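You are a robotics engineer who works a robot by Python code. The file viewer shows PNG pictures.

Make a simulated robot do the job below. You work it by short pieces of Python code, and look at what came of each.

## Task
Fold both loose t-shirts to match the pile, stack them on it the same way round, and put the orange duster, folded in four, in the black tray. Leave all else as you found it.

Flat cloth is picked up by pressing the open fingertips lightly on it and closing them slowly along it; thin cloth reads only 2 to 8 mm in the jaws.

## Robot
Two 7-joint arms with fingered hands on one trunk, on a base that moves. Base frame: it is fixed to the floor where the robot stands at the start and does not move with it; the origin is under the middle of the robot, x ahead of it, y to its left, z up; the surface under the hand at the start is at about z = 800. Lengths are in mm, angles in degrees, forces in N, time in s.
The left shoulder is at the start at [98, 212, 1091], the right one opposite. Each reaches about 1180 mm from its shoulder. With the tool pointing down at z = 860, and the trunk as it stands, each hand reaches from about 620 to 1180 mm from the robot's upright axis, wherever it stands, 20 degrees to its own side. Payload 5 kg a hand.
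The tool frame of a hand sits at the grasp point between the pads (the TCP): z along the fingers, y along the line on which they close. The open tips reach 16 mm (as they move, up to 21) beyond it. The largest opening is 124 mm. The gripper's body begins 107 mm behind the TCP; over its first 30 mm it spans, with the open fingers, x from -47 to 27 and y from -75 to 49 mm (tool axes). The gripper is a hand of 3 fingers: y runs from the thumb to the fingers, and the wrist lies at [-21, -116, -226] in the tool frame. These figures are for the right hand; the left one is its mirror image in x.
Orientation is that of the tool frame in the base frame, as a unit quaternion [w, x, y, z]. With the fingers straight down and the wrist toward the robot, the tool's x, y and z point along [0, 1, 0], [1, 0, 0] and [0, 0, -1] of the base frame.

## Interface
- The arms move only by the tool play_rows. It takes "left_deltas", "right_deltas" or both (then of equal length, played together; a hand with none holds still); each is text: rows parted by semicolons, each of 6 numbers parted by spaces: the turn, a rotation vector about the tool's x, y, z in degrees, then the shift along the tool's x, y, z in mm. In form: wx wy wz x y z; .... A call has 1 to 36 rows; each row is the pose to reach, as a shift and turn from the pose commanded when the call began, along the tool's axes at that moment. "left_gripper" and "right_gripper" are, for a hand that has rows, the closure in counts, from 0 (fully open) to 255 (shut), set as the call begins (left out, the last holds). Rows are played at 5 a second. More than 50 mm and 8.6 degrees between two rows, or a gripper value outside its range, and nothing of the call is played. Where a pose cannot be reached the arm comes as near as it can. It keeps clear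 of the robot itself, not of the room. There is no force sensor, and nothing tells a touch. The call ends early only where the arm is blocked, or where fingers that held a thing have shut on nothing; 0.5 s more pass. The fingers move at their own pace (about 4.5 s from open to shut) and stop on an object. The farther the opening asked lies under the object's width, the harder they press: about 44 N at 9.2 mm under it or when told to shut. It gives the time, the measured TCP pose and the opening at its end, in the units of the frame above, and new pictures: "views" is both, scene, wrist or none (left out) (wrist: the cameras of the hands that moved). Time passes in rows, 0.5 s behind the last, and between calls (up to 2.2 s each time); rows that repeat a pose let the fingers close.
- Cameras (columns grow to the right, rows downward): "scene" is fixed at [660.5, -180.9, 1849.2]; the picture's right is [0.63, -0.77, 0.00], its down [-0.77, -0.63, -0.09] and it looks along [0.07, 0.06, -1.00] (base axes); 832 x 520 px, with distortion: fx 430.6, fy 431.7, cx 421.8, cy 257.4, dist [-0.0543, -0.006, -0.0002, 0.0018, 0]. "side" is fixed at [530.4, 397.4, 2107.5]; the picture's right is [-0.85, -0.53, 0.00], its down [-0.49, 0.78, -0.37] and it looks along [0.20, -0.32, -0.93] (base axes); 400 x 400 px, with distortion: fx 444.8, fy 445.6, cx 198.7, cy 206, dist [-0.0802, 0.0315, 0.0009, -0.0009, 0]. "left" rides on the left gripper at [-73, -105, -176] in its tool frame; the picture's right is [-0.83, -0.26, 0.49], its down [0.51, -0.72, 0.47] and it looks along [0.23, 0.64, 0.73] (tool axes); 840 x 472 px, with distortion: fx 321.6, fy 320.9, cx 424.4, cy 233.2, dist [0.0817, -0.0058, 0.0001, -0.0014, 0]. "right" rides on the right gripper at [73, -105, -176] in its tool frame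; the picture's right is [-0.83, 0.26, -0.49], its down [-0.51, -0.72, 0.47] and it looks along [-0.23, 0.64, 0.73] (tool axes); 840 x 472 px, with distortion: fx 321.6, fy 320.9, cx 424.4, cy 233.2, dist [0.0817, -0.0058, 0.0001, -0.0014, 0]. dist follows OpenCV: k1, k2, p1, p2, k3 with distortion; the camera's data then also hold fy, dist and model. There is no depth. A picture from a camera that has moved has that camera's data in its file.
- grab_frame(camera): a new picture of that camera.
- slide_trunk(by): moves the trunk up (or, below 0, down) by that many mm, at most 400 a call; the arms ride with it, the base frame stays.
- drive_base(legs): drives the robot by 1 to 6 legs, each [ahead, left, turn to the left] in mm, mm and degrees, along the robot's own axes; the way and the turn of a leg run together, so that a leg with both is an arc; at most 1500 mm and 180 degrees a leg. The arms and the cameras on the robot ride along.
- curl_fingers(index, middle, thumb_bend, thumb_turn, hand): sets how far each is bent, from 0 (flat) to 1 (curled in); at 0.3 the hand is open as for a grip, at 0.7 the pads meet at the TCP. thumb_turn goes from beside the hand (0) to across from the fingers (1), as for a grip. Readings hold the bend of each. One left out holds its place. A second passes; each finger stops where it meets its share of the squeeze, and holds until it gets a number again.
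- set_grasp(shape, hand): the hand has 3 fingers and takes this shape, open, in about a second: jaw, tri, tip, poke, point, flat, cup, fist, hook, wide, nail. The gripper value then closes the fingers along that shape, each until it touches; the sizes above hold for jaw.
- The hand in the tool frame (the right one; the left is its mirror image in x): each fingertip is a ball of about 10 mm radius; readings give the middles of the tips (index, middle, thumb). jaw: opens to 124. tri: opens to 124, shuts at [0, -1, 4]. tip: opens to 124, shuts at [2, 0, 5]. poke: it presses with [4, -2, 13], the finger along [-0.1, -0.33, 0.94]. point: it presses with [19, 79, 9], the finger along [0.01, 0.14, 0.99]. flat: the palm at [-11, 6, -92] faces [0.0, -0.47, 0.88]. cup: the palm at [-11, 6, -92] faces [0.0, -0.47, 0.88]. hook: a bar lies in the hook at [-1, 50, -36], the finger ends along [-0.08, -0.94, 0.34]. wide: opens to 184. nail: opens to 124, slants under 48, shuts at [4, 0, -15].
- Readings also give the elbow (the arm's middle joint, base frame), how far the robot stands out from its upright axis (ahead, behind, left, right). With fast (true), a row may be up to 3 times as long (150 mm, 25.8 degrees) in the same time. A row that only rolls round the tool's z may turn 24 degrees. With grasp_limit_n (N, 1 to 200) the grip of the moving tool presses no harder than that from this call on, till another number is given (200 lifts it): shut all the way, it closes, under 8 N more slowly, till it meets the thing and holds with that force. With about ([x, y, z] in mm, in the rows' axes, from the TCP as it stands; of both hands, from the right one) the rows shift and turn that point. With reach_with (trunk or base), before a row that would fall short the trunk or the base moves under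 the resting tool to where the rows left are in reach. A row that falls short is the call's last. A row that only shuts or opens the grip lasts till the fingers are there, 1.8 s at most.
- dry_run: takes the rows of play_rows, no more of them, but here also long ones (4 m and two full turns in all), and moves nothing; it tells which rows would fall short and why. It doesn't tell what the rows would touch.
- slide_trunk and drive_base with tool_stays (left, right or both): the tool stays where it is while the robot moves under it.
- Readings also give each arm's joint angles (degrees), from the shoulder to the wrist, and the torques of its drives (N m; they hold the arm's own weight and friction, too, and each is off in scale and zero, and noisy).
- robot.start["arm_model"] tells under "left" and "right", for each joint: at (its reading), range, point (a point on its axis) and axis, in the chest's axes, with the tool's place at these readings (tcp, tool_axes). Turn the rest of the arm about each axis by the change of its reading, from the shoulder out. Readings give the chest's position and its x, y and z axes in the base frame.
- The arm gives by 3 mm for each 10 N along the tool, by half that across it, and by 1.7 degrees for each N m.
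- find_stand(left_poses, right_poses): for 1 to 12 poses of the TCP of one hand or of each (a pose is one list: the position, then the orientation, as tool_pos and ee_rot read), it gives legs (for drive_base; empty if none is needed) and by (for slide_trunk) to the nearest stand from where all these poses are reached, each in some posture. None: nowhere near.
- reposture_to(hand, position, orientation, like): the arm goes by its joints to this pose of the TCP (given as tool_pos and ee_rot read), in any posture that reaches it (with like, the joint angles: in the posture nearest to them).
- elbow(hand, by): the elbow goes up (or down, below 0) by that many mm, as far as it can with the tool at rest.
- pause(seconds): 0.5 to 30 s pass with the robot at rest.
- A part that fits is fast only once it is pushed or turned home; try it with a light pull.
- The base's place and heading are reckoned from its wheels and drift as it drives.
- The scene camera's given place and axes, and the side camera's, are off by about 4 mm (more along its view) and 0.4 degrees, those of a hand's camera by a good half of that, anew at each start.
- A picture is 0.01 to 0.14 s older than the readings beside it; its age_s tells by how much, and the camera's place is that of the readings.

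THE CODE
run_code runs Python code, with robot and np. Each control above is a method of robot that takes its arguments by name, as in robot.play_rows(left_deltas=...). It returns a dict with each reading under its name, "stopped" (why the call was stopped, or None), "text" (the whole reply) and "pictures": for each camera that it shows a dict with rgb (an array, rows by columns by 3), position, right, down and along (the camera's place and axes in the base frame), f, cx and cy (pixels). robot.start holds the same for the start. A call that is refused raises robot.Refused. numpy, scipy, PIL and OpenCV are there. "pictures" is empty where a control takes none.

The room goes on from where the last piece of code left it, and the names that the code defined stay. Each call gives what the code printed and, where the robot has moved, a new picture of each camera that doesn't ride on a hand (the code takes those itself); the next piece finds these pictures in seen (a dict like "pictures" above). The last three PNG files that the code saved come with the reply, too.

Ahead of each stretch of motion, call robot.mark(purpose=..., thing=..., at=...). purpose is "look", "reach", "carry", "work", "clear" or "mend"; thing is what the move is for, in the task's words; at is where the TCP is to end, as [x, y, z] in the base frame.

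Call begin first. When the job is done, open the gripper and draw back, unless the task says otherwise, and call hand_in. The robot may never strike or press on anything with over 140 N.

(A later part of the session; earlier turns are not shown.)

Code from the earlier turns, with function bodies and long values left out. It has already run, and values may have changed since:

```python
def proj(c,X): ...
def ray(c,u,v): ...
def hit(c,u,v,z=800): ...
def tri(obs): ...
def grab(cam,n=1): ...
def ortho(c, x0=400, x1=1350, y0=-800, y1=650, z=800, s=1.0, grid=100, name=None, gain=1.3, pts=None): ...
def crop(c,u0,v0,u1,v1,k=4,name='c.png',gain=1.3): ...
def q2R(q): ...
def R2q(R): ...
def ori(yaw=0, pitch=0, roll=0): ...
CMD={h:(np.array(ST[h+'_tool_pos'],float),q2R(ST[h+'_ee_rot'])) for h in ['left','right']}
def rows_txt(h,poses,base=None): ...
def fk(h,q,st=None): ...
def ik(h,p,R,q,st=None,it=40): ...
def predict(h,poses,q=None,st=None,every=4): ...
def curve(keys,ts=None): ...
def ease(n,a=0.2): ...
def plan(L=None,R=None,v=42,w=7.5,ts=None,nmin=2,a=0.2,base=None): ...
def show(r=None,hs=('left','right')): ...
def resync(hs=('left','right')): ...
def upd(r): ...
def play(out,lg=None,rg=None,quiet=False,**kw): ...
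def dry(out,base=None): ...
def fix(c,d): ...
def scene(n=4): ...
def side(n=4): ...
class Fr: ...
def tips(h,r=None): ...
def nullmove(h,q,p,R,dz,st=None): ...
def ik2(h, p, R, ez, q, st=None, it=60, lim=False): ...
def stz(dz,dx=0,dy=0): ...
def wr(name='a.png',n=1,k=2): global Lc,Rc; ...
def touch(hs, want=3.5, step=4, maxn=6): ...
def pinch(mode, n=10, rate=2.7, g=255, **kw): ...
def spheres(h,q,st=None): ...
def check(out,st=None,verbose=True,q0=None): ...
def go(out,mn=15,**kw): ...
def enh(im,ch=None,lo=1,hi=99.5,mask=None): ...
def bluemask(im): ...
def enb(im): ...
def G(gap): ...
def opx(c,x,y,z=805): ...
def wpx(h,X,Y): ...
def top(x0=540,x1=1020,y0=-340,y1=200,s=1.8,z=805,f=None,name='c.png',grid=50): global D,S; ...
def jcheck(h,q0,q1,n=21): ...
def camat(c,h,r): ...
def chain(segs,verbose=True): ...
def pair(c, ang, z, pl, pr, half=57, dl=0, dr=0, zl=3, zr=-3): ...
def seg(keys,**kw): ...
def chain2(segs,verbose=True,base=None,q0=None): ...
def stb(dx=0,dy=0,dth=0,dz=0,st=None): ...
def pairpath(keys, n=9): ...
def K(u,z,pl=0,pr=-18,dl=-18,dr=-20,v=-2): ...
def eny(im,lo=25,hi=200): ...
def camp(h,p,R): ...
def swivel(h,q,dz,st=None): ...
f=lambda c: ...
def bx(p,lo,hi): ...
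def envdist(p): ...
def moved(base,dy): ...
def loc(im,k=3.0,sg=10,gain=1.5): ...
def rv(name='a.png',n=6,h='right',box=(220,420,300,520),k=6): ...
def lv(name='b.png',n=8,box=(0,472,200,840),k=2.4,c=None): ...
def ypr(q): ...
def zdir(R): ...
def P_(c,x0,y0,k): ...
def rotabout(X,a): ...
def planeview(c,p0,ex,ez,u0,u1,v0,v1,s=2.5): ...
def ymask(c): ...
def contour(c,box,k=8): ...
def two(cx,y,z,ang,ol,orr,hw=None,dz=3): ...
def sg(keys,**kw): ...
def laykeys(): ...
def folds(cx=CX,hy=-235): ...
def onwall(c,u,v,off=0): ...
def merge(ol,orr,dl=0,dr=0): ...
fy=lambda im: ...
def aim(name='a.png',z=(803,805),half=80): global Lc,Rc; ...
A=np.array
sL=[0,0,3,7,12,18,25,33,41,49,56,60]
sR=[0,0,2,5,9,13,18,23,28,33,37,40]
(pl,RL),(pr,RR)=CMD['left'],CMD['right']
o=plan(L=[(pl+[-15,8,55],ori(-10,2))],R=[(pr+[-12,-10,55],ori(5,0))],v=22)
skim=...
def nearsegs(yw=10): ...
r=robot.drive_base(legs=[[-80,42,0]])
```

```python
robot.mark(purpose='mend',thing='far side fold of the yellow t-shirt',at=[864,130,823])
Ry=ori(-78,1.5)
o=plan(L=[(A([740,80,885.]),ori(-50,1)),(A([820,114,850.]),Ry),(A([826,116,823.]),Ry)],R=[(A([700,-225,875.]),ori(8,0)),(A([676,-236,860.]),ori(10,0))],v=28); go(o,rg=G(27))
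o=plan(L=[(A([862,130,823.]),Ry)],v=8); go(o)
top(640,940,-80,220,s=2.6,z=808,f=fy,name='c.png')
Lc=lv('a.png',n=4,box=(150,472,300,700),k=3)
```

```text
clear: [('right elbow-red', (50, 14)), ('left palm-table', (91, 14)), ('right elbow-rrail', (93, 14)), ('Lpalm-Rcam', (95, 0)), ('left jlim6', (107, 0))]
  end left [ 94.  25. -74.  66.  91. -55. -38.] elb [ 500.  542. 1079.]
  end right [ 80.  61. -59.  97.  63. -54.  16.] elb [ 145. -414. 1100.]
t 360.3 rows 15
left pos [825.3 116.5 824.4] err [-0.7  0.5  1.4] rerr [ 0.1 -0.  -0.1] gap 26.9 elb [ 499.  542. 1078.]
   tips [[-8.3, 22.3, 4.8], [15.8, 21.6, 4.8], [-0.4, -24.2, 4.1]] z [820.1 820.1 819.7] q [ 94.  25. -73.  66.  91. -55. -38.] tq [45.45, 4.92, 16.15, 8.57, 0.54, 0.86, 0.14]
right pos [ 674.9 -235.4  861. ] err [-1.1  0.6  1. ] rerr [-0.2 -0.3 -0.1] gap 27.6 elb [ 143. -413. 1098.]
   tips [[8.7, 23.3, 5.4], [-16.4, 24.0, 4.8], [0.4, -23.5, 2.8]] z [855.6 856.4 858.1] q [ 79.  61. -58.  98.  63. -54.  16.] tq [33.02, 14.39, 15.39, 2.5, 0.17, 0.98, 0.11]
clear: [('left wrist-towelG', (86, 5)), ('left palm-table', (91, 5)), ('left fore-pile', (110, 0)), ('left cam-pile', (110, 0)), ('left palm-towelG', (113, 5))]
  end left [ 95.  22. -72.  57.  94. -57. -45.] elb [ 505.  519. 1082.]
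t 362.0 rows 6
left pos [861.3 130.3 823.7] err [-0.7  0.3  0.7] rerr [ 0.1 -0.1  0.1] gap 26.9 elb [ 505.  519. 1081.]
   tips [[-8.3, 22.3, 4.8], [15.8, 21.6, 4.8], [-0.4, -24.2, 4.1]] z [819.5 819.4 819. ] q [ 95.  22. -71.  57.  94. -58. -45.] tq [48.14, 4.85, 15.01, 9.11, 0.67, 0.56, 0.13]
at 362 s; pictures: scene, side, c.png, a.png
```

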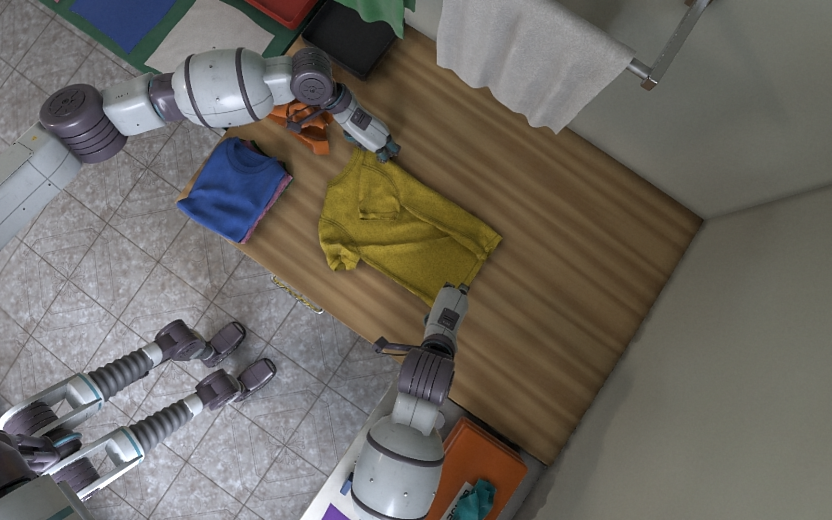

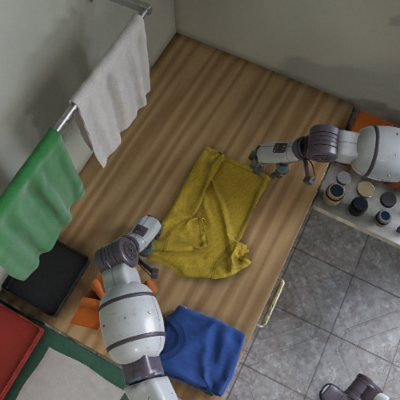

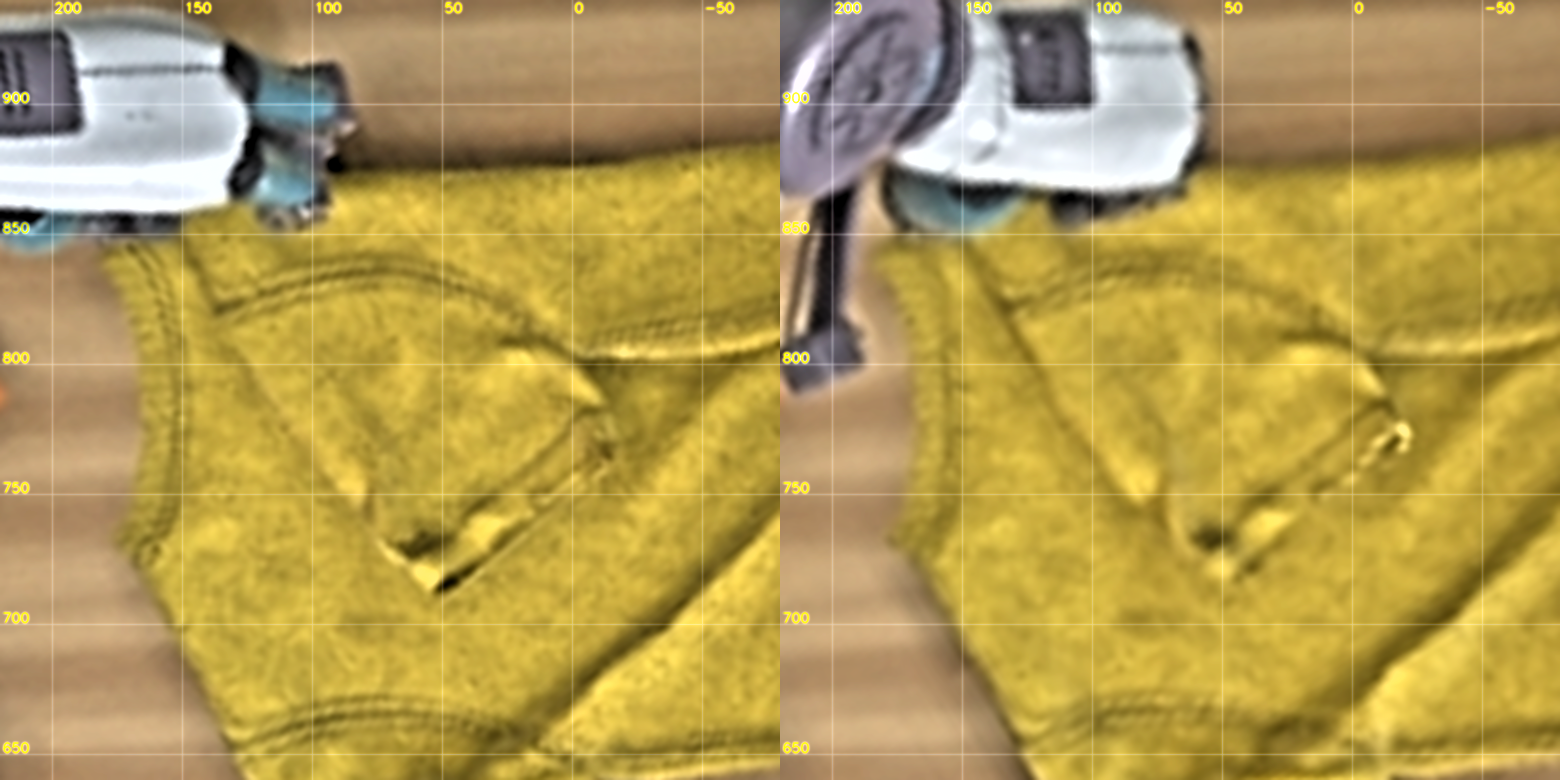

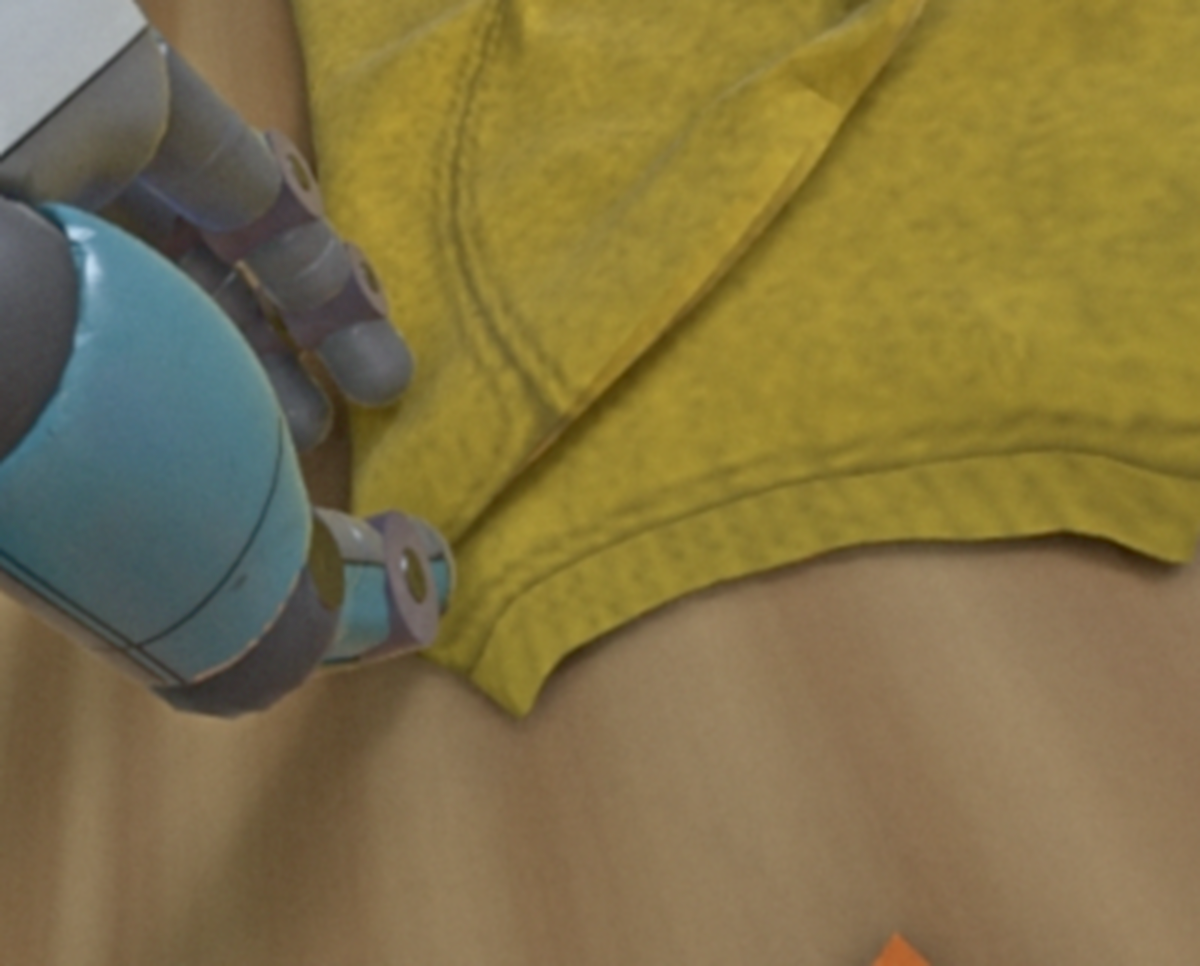

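```python
go(plan(L=[(A([872,133,823.]),Ry),(A([880,135,835.]),Ry)],v=8),quiet=True)
robot.mark(purpose='reach',thing='near sleeve and hem corner of the yellow t-shirt',at=[588,28,820])
o=plan(L=[(A([860,130,880.]),ori(-72,1)),(A([700,70,900.]),ori(-42,0)),(A([590,32,862.]),ori(-18,0))],R=[(A([675,-232,850.]),ori(8,2)),(A([672,-229,838.]),ori(6,4))],v=34); go(o,lg=G(22))
aim(z=(812,799)); top(540,1000,-330,220,s=1.6,z=808,f=fy,name='c.png')
Lc=lv('b.png',n=4,box=(220,440,340,560),k=5)
```

```text
clear: [('left wrist-towelG', (67, 3)), ('left palm-table', (91, 1)), ('left palm-towelG', (91, 3)), ('left fore-pile', (113, 0)), ('left cam-pile', (123, 0))]
  end left [ 96.  21. -70.  53.  95. -59. -48.] elb [ 510.  506. 1090.]
clear: [('right elbow-red', (50, 13)), ('left wrist-towelG', (73, 0)), ('left palm-towelG', (91, 0)), ('right elbow-rrail', (97, 1)), ('right elbow-teal', (102, 11))]
  end left [ 92.  23. -83. 112.  32. -87.  76.] elb [ 493.  530. 1056.]
  end right [ 75.  62. -58. 100.  55. -49.  24.] elb [ 128. -414. 1087.]
t 366.6 rows 14
left pos [589.4  32.8 863.2] err [-0.6  0.8  1.2] rerr [-0.4  0.1 -0. ] gap 20.6 elb [ 492.  531. 1059.]
   tips [[-8.3, 22.0, 5.0], [16.3, 19.5, 4.9], [0.1, -22.1, 4.0]] z [858.3 858.5 859.1] q [ 92.  24. -83. 112.  32. -87.  77.] tq [36.1, 3.63, 17.78, 9.28, -1.6, 0.33, 0.23]
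right pos [ 671.3 -228.3  838.4] err [-0.7  0.7  0.4] rerr [-0.1 -0.  -0.1] gap 27.6 elb [ 127. -414. 1087.]
   tips [[8.7, 23.3, 5.4], [-16.4, 24.0, 4.8], [0.4, -23.5, 2.8]] z [834.7 835.3 833.9] q [ 75.  62. -58. 100.  55. -49.  24.] tq [32.83, 16.38, 15.57, 3.29, -0.09, 1.11, 0.06]
at 367 s; pictures: scene, side, a.png, c.png, b.png
```

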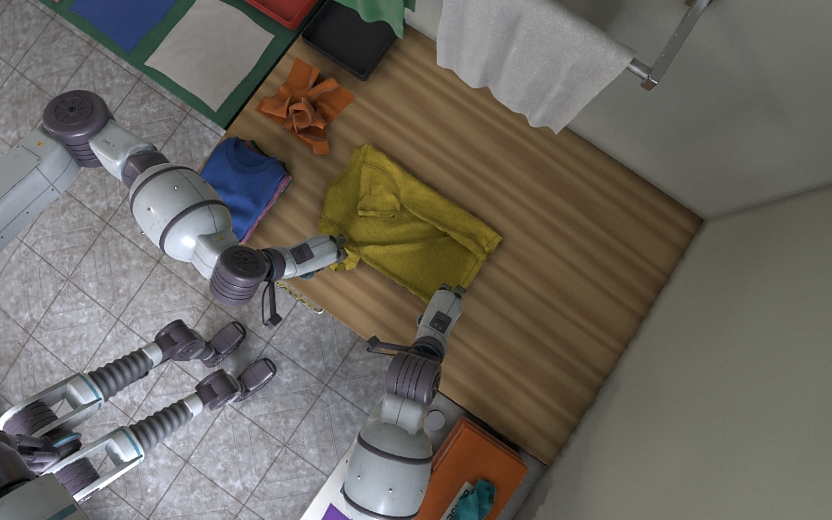

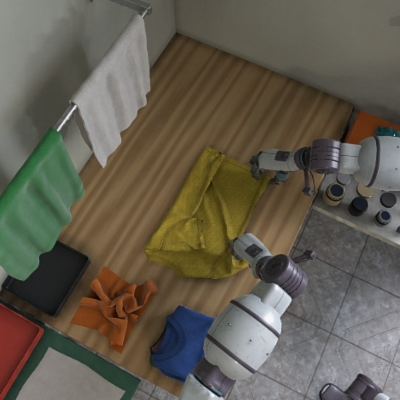

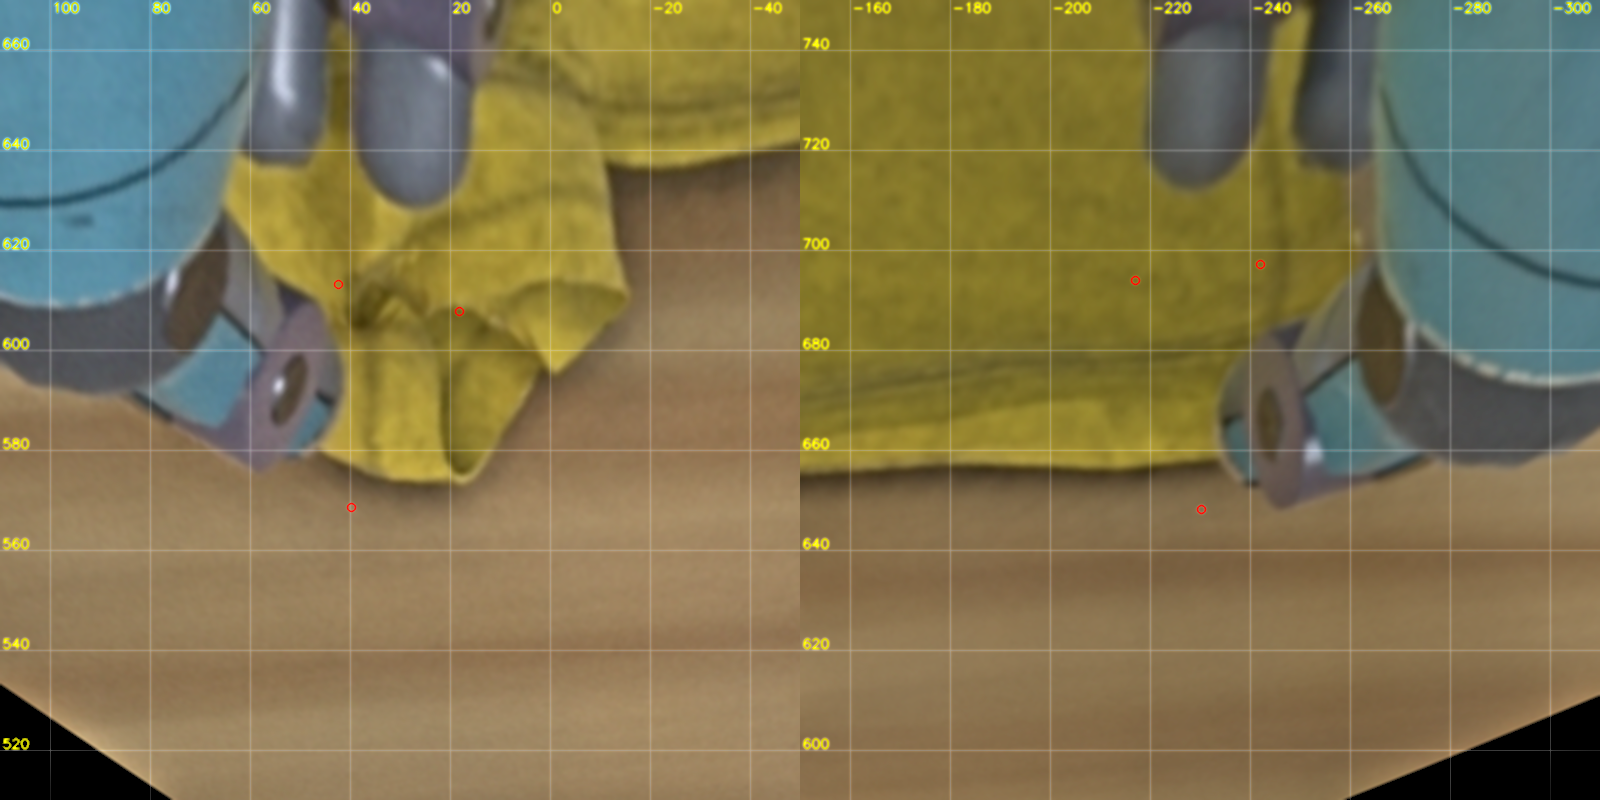

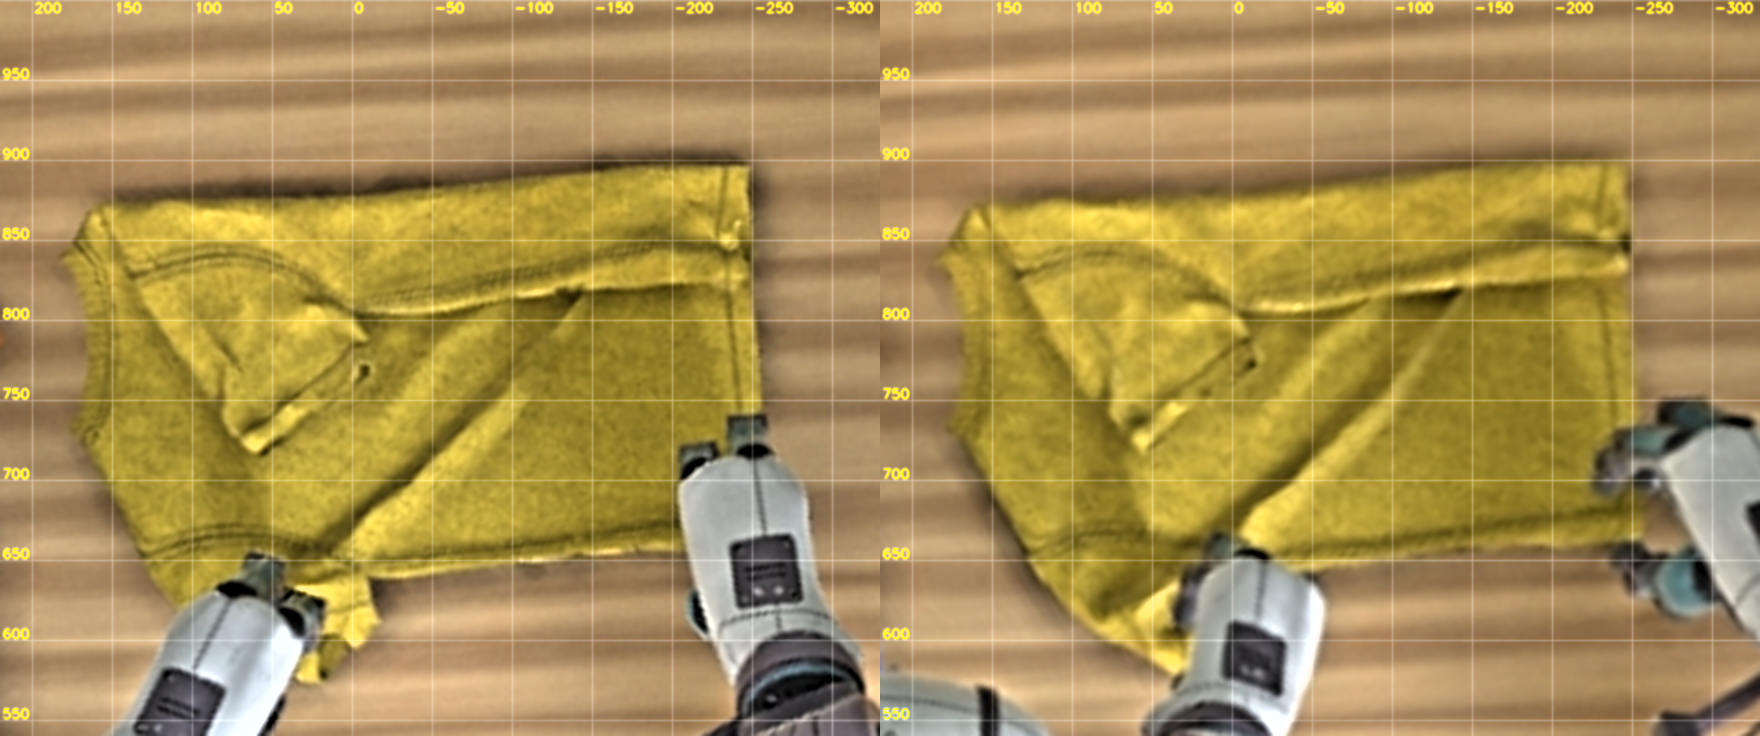

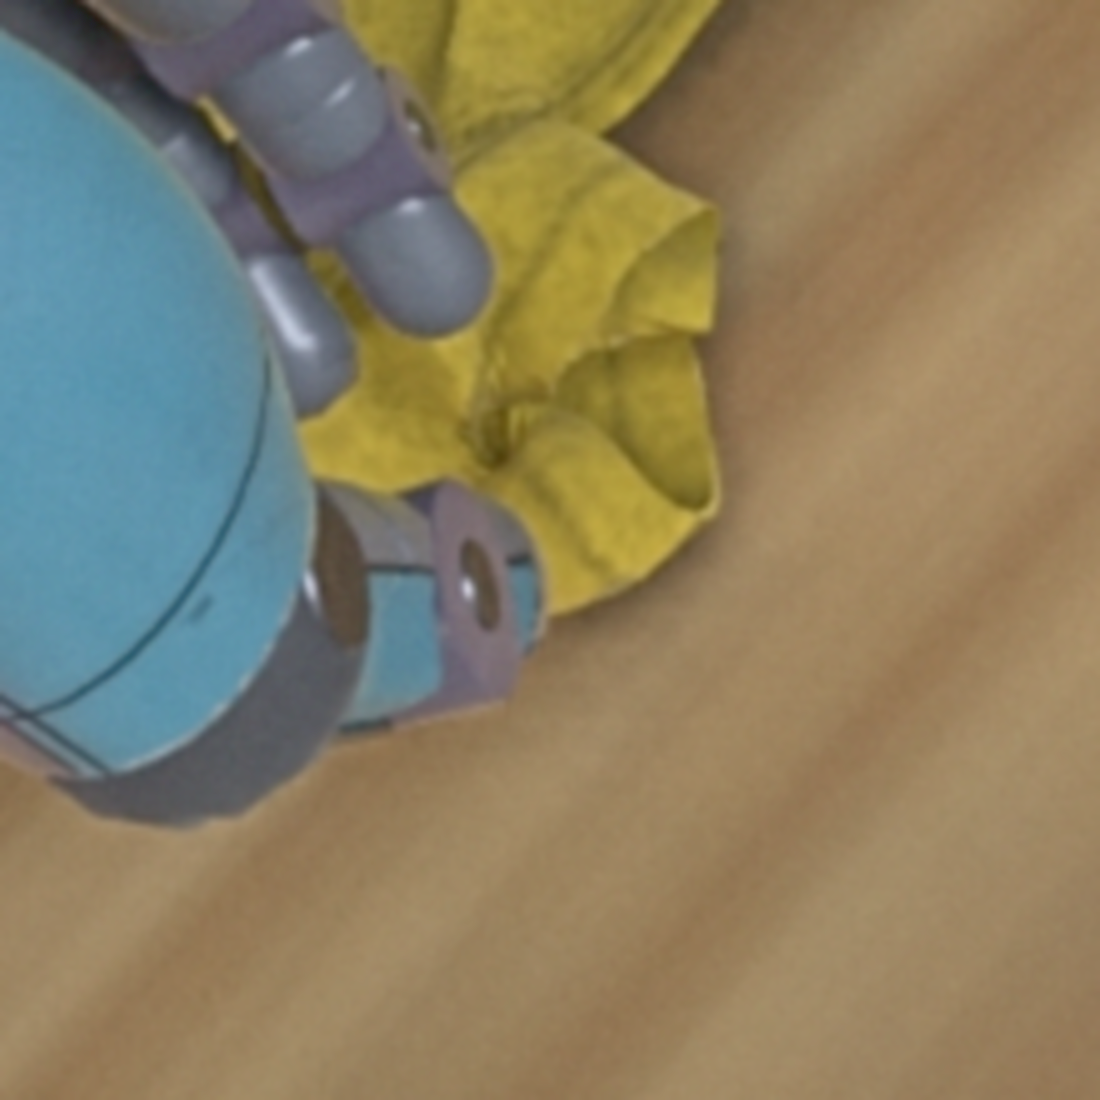

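```python
o=plan(L=[(A([585,24,818.]),ori(-10,3))],R=[(A([671,-234,811.]),ori(4,5))],v=12); go(o,lg=G(21),rg=G(26))
touch(['left','right'],want=2.5,step=3)
pinch({'left':1,'right':1},n=8)
robot.mark(purpose='work',thing='yellow t-shirt, near side fold',at=[830,52,840])
o=plan(L=[(A([585,35,842.]),ori(-5,0)),(A([582,45,858.]),ori(0,0))],R=[(A([686,-234,822.]),ori(4,2)),(A([689,-236,834.]),ori(4,0))],v=12); go(o)
wr('a.png',n=3); top(540,1000,-330,220,s=1.6,z=808,f=fy,name='c.png')
```

```text
clear: [('right elbow-red', (51, 0)), ('right palm-table', (77, 4)), ('left fore-pile', (85, 4)), ('left palm-table', (85, 4)), ('right palm-shelf', (91, 4))]
  end left [ 89.  21. -86. 110.  23. -90.  85.] elb [ 482.  510. 1027.]
  end right [ 72.  61. -58.  99.  51. -46.  28.] elb [ 123. -411. 1077.]
t 368.2 rows 5
left pos [583.9  25.  818.3] err [-1.1  1.   0.3] rerr [-0.2 -0.1 -0. ] gap 20.6 elb [ 482.  511. 1026.]
   tips [[-8.2, 19.8, 5.5], [16.3, 19.5, 4.9], [0.1, -22.1, 4.0]] z [813.9 814.5 813.1] q [ 89.  21. -86. 110.  23. -90.  85.] tq [35.46, 0.94, 16.3, 10.3, -1.53, 0.23, 0.14]
right pos [ 669.8 -234.1  812.2] err [-1.2 -0.1  1.2] rerr [ 0.1  0.  -0.4] gap 27.3 elb [ 122. -411. 1077.]
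   tips [[8.7, 23.3, 5.4], [-15.7, 22.3, 5.1], [0.4, -23.5, 2.8]] z [808.8 809.  807.4] q [ 72.  62. -58.  99.  52. -46.  27.] tq [30.59, 16.69, 15.23, 3.56, -0.15, 1.09, 0.2]
{'left': (817.4, np.float64(2.4)), 'right': (812.7, np.float64(3.0))}
t 371.6 rows 8
left pos [592.8  23.  816.4] err [-1.2  0.6  1.4] rerr [-0.2 -0.1 -0. ] gap 0.0 elb [ 484.  509. 1030.]
   tips [[-7.9, 4.6, 5.3], [16.0, 2.1, 2.4], [0.4, -4.8, 2.4]] z [811.4 814.1 813.7] q [ 89.  21. -86. 109.  24. -89.  85.] tq [35.17, 1.7, 16.22, 8.95, -1.55, 0.11, 0.18]
right pos [ 680.9 -233.1  811.1] err [-0.6  0.2  1.4] rerr [ 0.1 -0.1 -0.4] gap 0.0 elb [ 133. -408. 1077.]
   tips [[9.0, 4.7, 5.0], [-16.0, 4.0, 6.2], [0.2, -3.7, 3.5]] z [806.5 805.3 807.3] q [ 74.  60. -59.  98.  52. -46.  27.] tq [30.18, 16.24, 13.96, 1.9, -0.17, 0.74, 0.09]
clear: [('right elbow-red', (57, 0)), ('left jlim6', (59, 5)), ('right palm-table', (78, 0)), ('left palm-table', (88, 0)), ('left fore-pile', (90, 0))]
  end left [  90.   21.  -82.  112.   29. -100.   91.] elb [ 489.  507. 1041.]
  end right [ 78.  59. -59.  95.  57. -53.  23.] elb [ 155. -403. 1085.]
t 373.2 rows 6
left pos [580.9  45.3 859.2] err [-1.1  0.3  1.2] rerr [-0.1 -0.4  0.2] gap 0.0 elb [ 488.  508. 1038.]
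   tips [[-7.9, 4.6, 5.3], [16.0, 2.1, 2.4], [0.4, -4.8, 2.4]] z [854.  856.7 856.8] q [  90.   21.  -82.  113.   28. -100.   91.] tq [35.18, 1.44, 16.71, 9.42, -1.46, -0.13, 0.19]
right pos [ 688.6 -235.7  834.4] err [-0.4  0.3  0.4] rerr [0.2 0.  0.1] gap 0.0 elb [ 155. -403. 1084.]
   tips [[9.0, 4.7, 5.0], [-16.0, 4.0, 6.2], [0.2, -3.7, 3.5]] z [829.4 828.2 830.9] q [ 78.  59. -59.  96.  57. -54.  24.] tq [34.42, 14.05, 15.12, 2.96, -0.03, 0.95, 0.08]
at 374 s; pictures: scene, side, a.png, c.png
```

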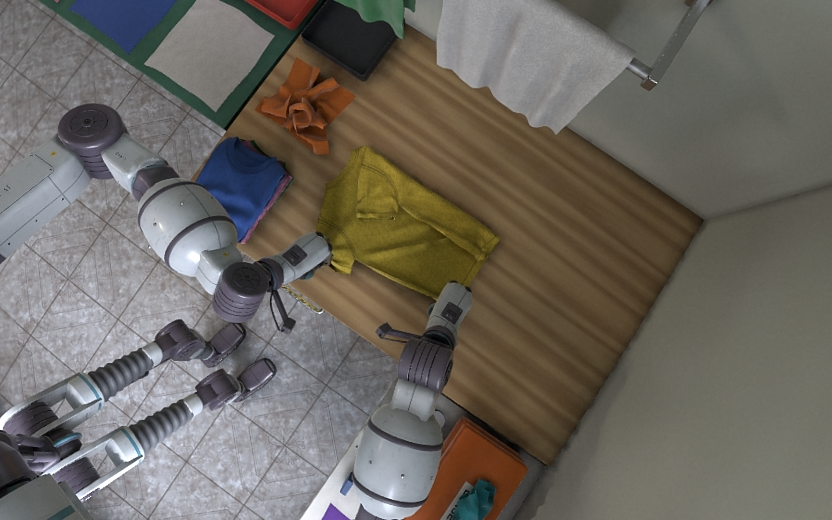

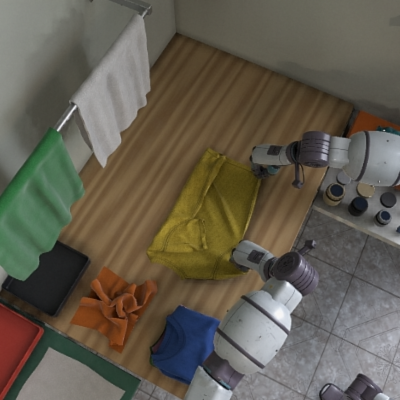

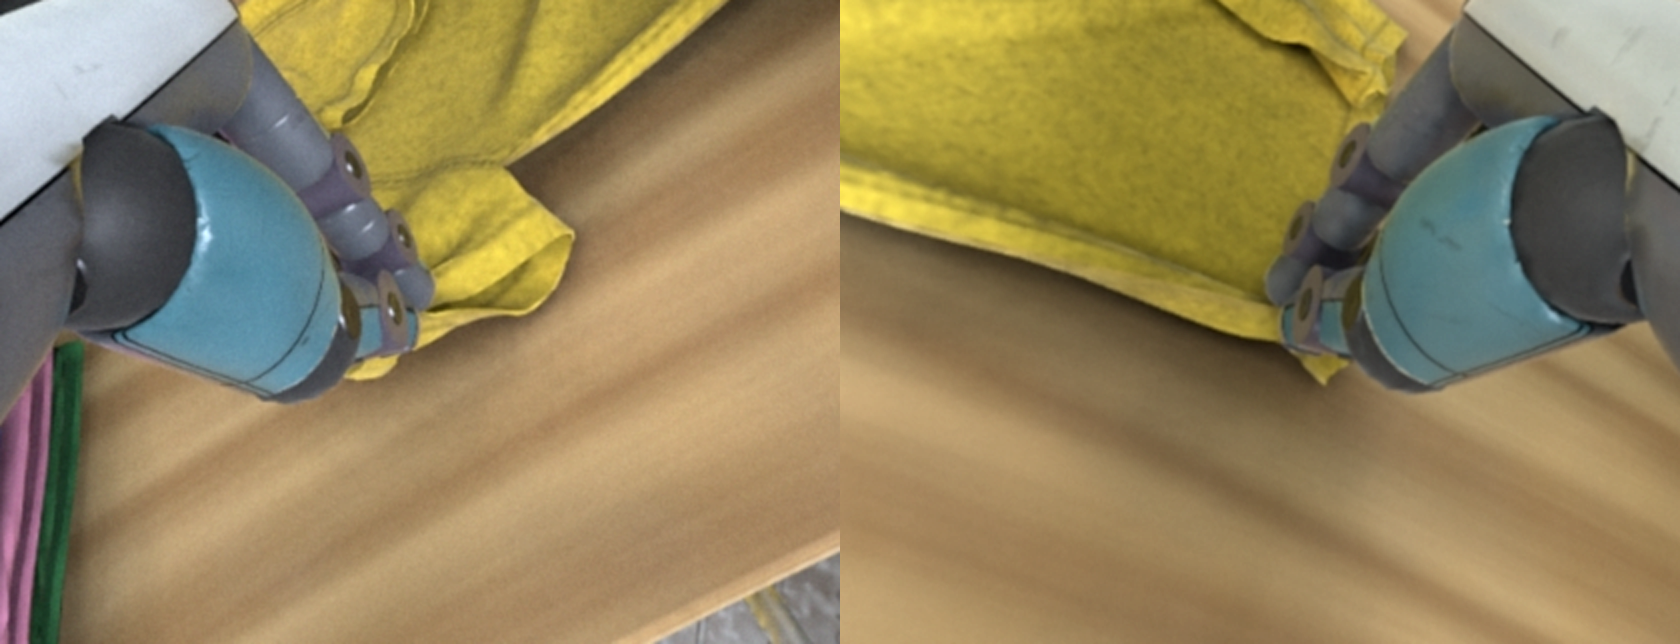

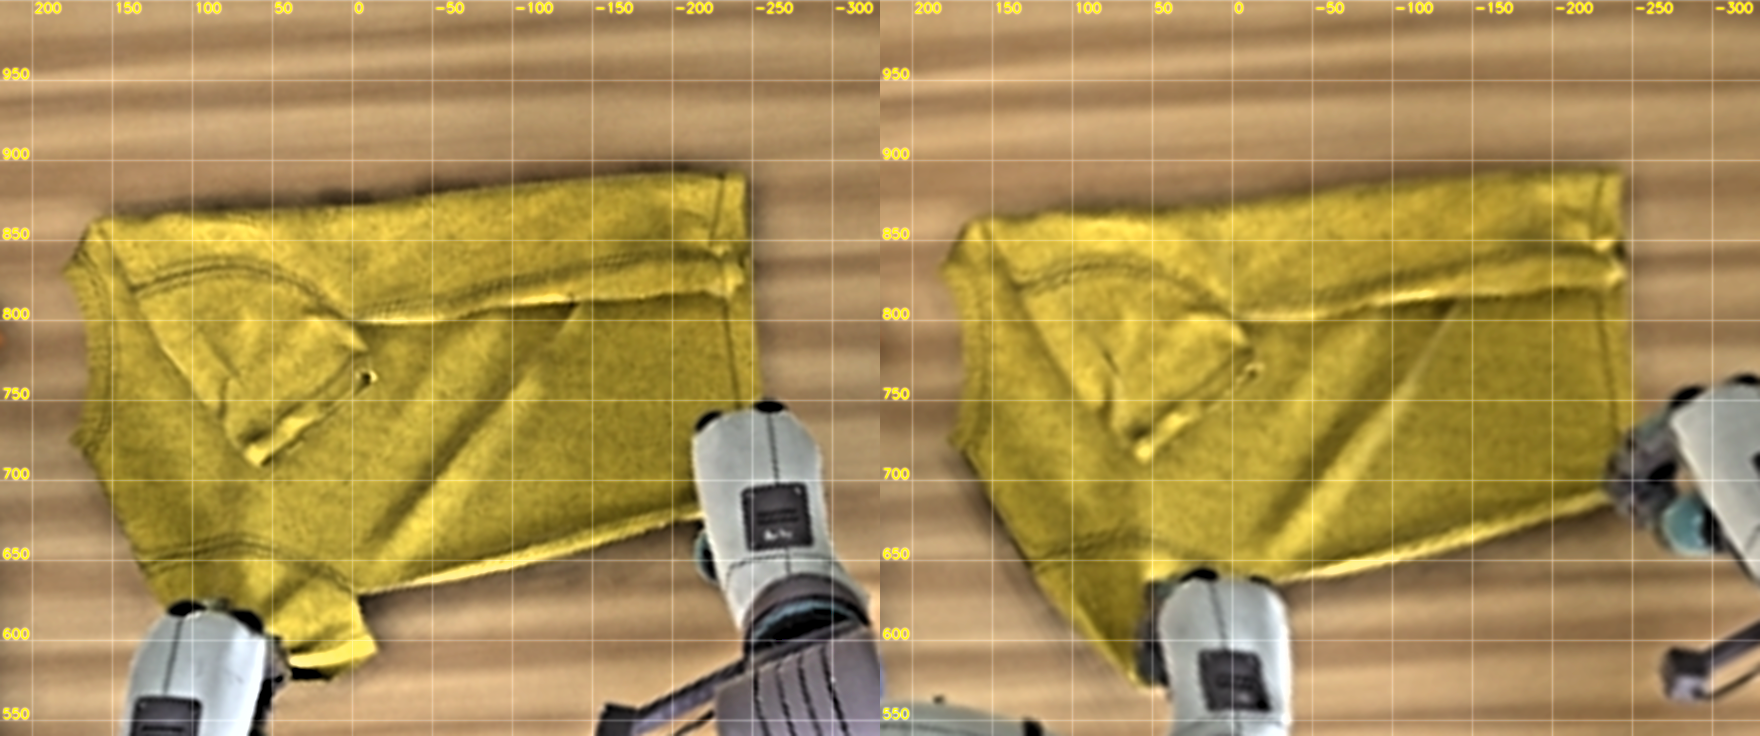

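```python
import inspect
show()
top(540,1000,-330,260,s=1.6,name='t.png')
```

```text
left pos [580.9  45.3 859.2] err [-1.1  0.3  1.2] rerr [-0.1 -0.4  0.2] gap 0.0 elb [ 488.  508. 1038.]
   tips [[-7.9, 4.6, 5.3], [16.0, 2.1, 2.4], [0.4, -4.8, 2.4]] z [854.  856.7 856.8] q [  90.   21.  -82.  113.   28. -100.   91.] tq [35.18, 1.44, 16.71, 9.42, -1.46, -0.13, 0.19]
right pos [ 688.6 -235.7  834.4] err [-0.4  0.3  0.4] rerr [0.2 0.  0.1] gap 0.0 elb [ 155. -403. 1084.]
   tips [[9.0, 4.7, 5.0], [-16.0, 4.0, 6.2], [0.2, -3.7, 3.5]] z [829.4 828.2 830.9] q [ 78.  59. -59.  96.  57. -54.  24.] tq [34.42, 14.05, 15.12, 2.96, -0.03, 0.95, 0.08]
at 374 s; pictures: t.png
```

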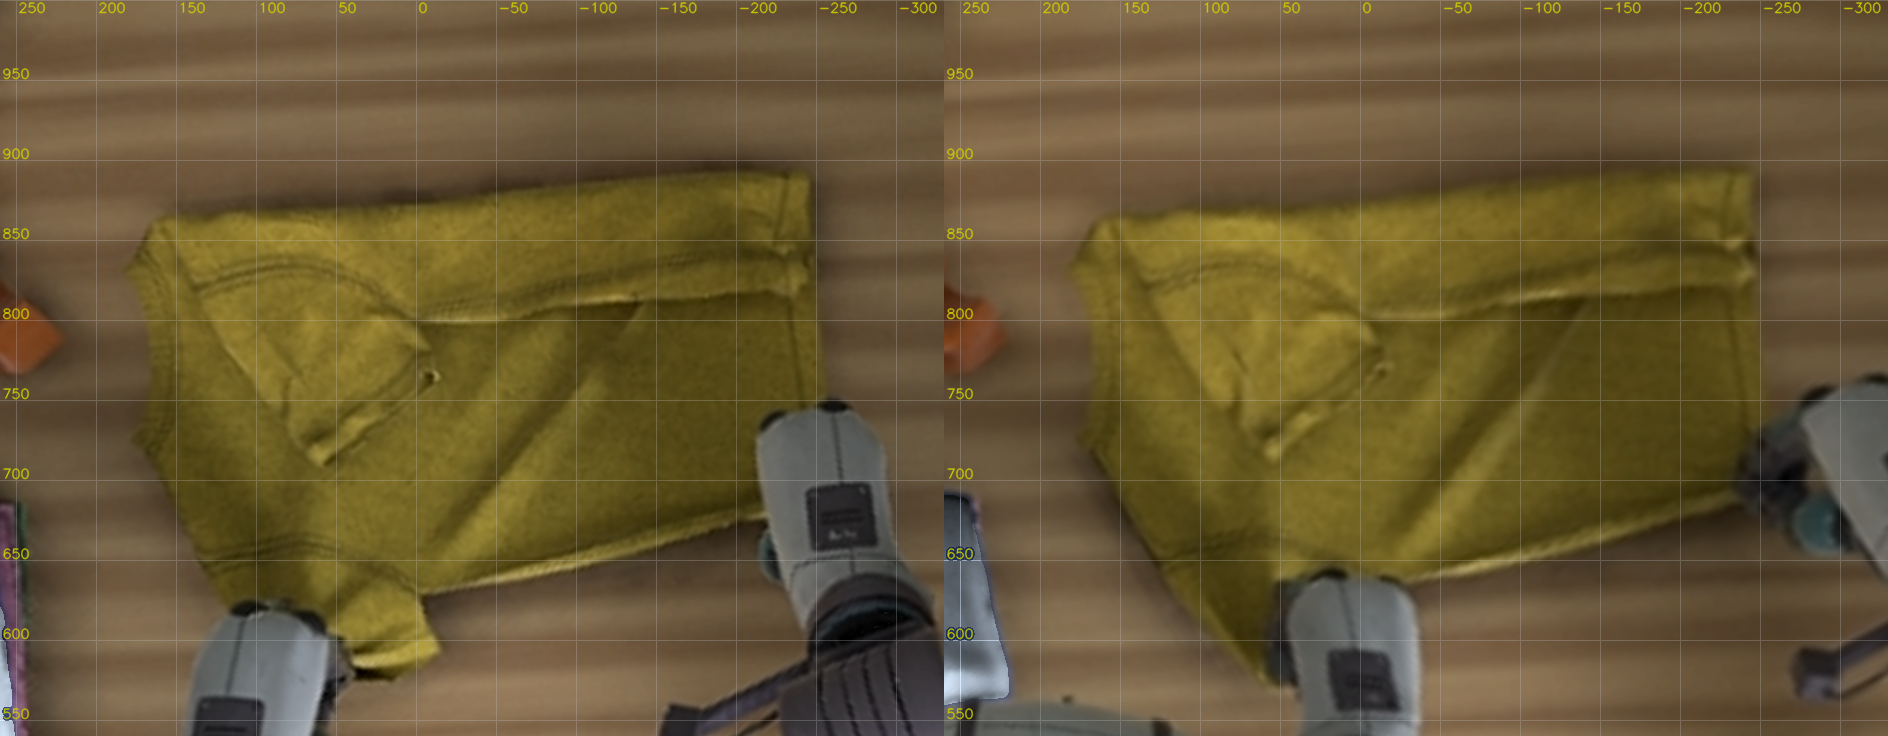

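```python
print(zdir(ori(0,-22)),zdir(ori(0,22)))
o=plan(L=[(A([625,46,900]),ori(-2,-4)),(A([695,48,922]),ori(-4,-10)),(A([770,50,892]),ori(-6,-17)),(A([818,51,846]),ori(-7,-22))],
       R=[(A([697,-235,848]),ori(4,-4)),(A([714,-234,858]),ori(4,-10)),(A([733,-232,849]),ori(4,-17)),(A([745,-231,833]),ori(4,-22))],ts=[0,.25,.5,.75,1],v=30)
print(len(o['left']),check(o))
```

```text
[-0.37460659  0.         -0.92718385] [ 0.37460659  0.         -0.92718385]
clear: [('left jlim6', (58, 0)), ('right elbow-red', (60, 0)), ('right palm-table', (98, 13)), ('right elbow-teal', (100, 0)), ('Lcam-Rcam', (105, 9))]
  end left [ 98.  10. -71.  59.  55. -82.  48.] elb [ 515.  416. 1094.]
  end right [ 91.  42. -64.  70.  67. -76.  10.] elb [ 287. -328. 1091.]
14 58
at 374 s; pictures: none, as the robot has not moved
```

```python
robot.mark(purpose='work',thing='yellow t-shirt',at=[818,51,846])
go(o)
top(600,960,-330,260,s=1.7,name='t.png'); wr('a.png',3)
```

```text
clear: [('left jlim6', (58, 0)), ('right elbow-red', (60, 0)), ('right palm-table', (98, 13)), ('right elbow-teal', (100, 0)), ('Lcam-Rcam', (105, 9))]
  end left [ 98.  10. -71.  59.  55. -82.  48.] elb [ 515.  416. 1094.]
  end right [ 91.  42. -64.  70.  67. -76.  10.] elb [ 287. -328. 1091.]
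t 377.0 rows 14
left pos [817.3  51.6 847. ] err [-0.7  0.6  1. ] rerr [-0.  -0.1 -0. ] gap 0.0 elb [ 515.  418. 1095.]
   tips [[-7.9, 4.6, 5.3], [16.0, 2.1, 2.4], [0.4, -4.8, 2.4]] z [840.4 844.  846.6] q [ 98.  10. -72.  60.  55. -82.  48.] tq [47.8, 2.59, 13.89, 9.45, -0.65, 0.47, 0.06]
right pos [ 744.2 -230.5  833.5] err [-0.8  0.5  0.5] rerr [-0.   0.1  0.1] gap 0.0 elb [ 286. -327. 1089.]
   tips [[9.0, 4.7, 5.0], [-16.0, 4.0, 6.2], [-1.3, -4.3, 2.6]] z [827.1 826.3 832.7] q [ 90.  42. -63.  70.  66. -76.  10.] tq [44.88, 6.57, 12.75, 3.04, 0.16, 0.49, 0.03]
at 377 s; pictures: scene, side, a.png
```

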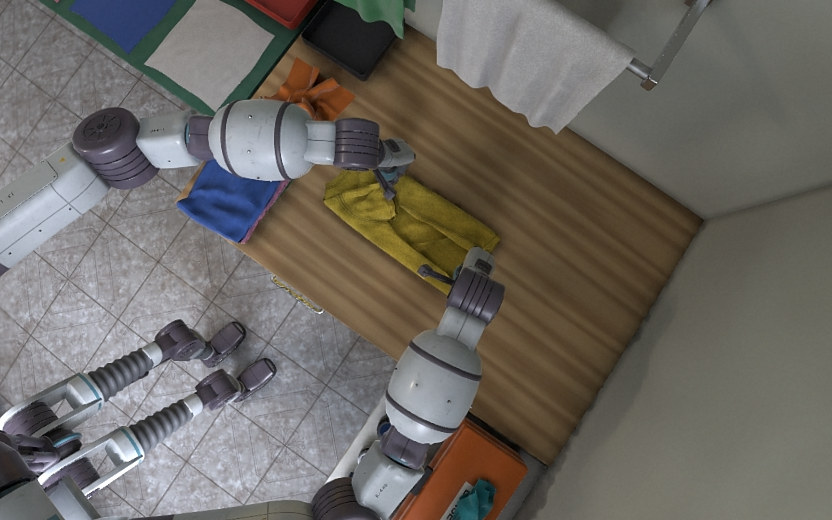

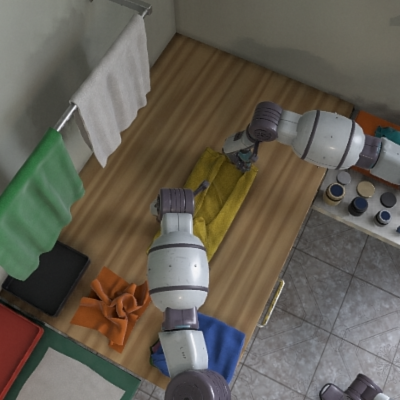

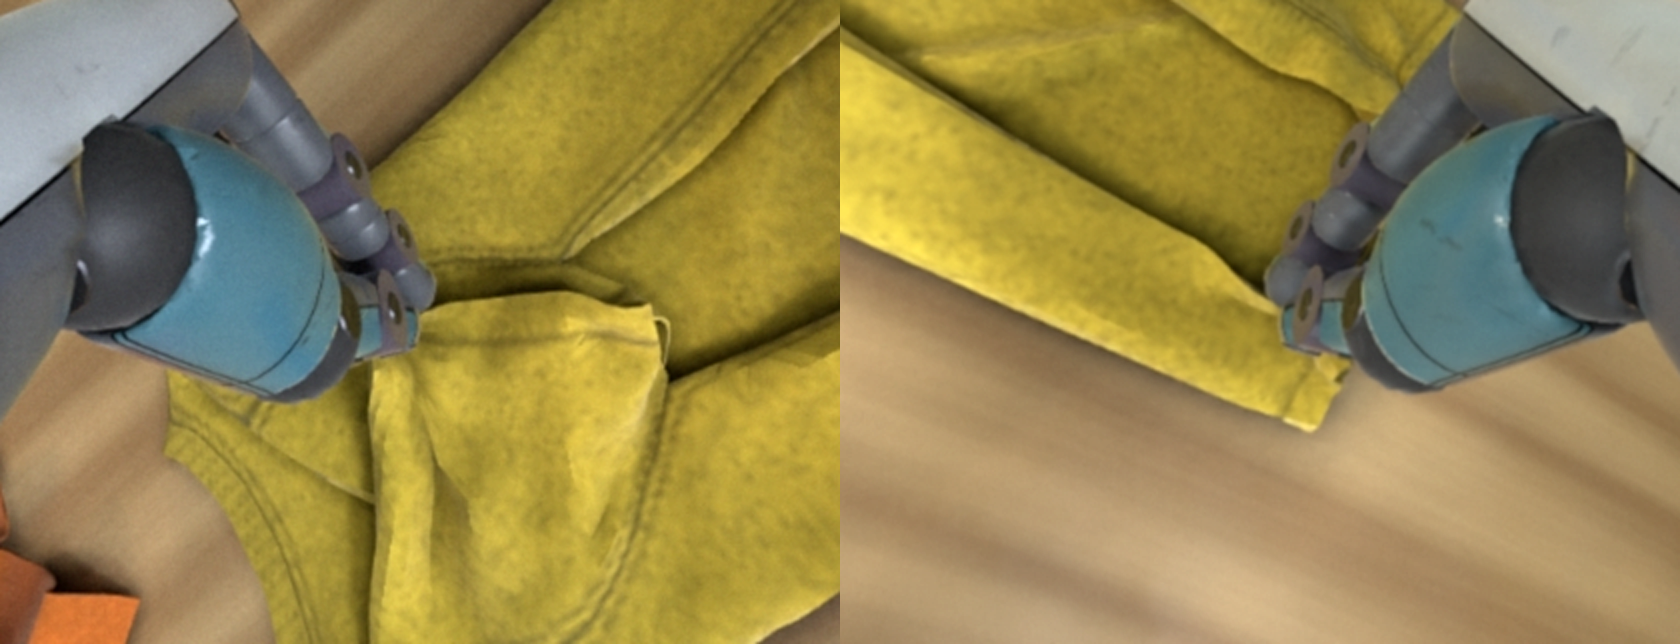

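View t.png

```text
The path t.png is not an absolute path, it should start with `/`. Maybe you meant /t.png?
```

```python
import os; print(os.getcwd())
top(600,960,-330,260,s=1.7,name='t.png',z=808)
```

```text
/workdir/runs/start0
at 377 s; pictures: none, as the robot has not moved
```

View /workdir/runs/start0/t.png

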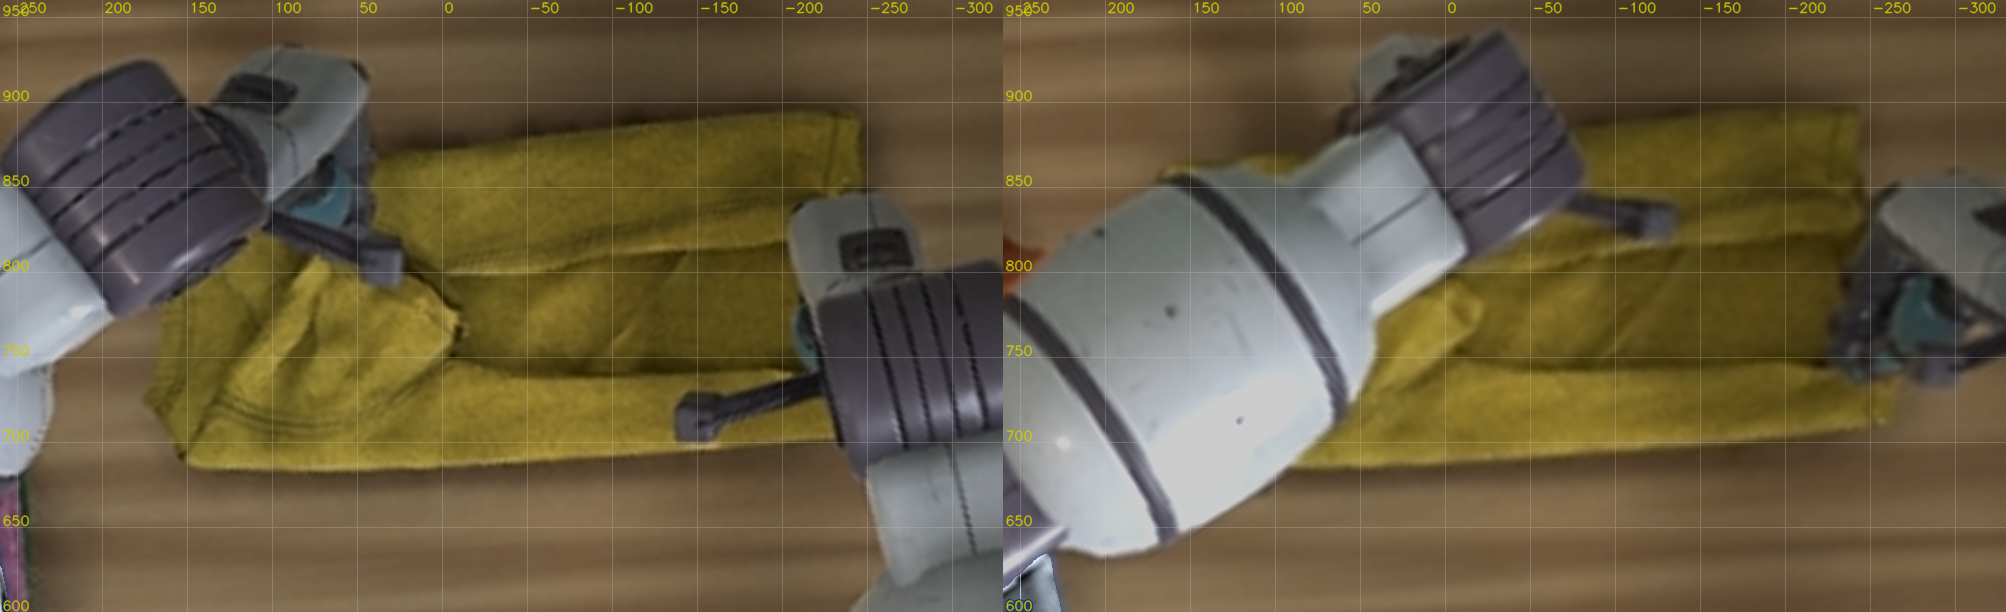

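```python
o=plan(L=[(A([829,52,839]),ori(-7,-24))],R=[(A([763,-230,825]),ori(4,-24))],v=10)
go(o)
top(600,960,-330,260,s=1.7,name='t2.png',z=808); wr('a.png',3)
```

```text
clear: [('right palm-table', (89, 1)), ('left palm-table', (103, 1)), ('Lcam-Rcam', (105, 1)), ('left jlim2', (124, 1)), ('left palm-towelW', (138, 1))]
  end left [ 98.   8. -71.  53.  57. -82.  45.] elb [ 515.  399. 1099.]
  end right [ 92.  38. -63.  63.  67. -77.   7.] elb [ 311. -305. 1090.]
t 378.1 rows 2
left pos [827.3  52.  840.7] err [-1.7  0.   1.7] rerr [-0.1 -0.2 -0.1] gap 0.0 elb [ 515.  401. 1098.]
   tips [[-7.9, 4.6, 5.3], [16.0, 2.1, 2.4], [0.4, -4.8, 2.4]] z [834.  837.6 840.4] q [ 98.   8. -71.  54.  56. -82.  45.] tq [48.44, 2.2, 13.35, 9.95, -0.53, 0.37, 0.11]
right pos [ 762.5 -229.7  825.9] err [-0.5  0.3  0.9] rerr [0.1 0.3 0.1] gap 0.0 elb [ 311. -306. 1090.]
   tips [[9.0, 4.7, 5.0], [-16.0, 4.0, 6.2], [-1.3, -4.3, 2.6]] z [819.5 818.5 825.3] q [ 92.  38. -63.  63.  66. -78.   8.] tq [47.27, 6.02, 12.02, 3.83, 0.3, 0.42, 0.03]
at 378 s; pictures: scene, side, a.png
```

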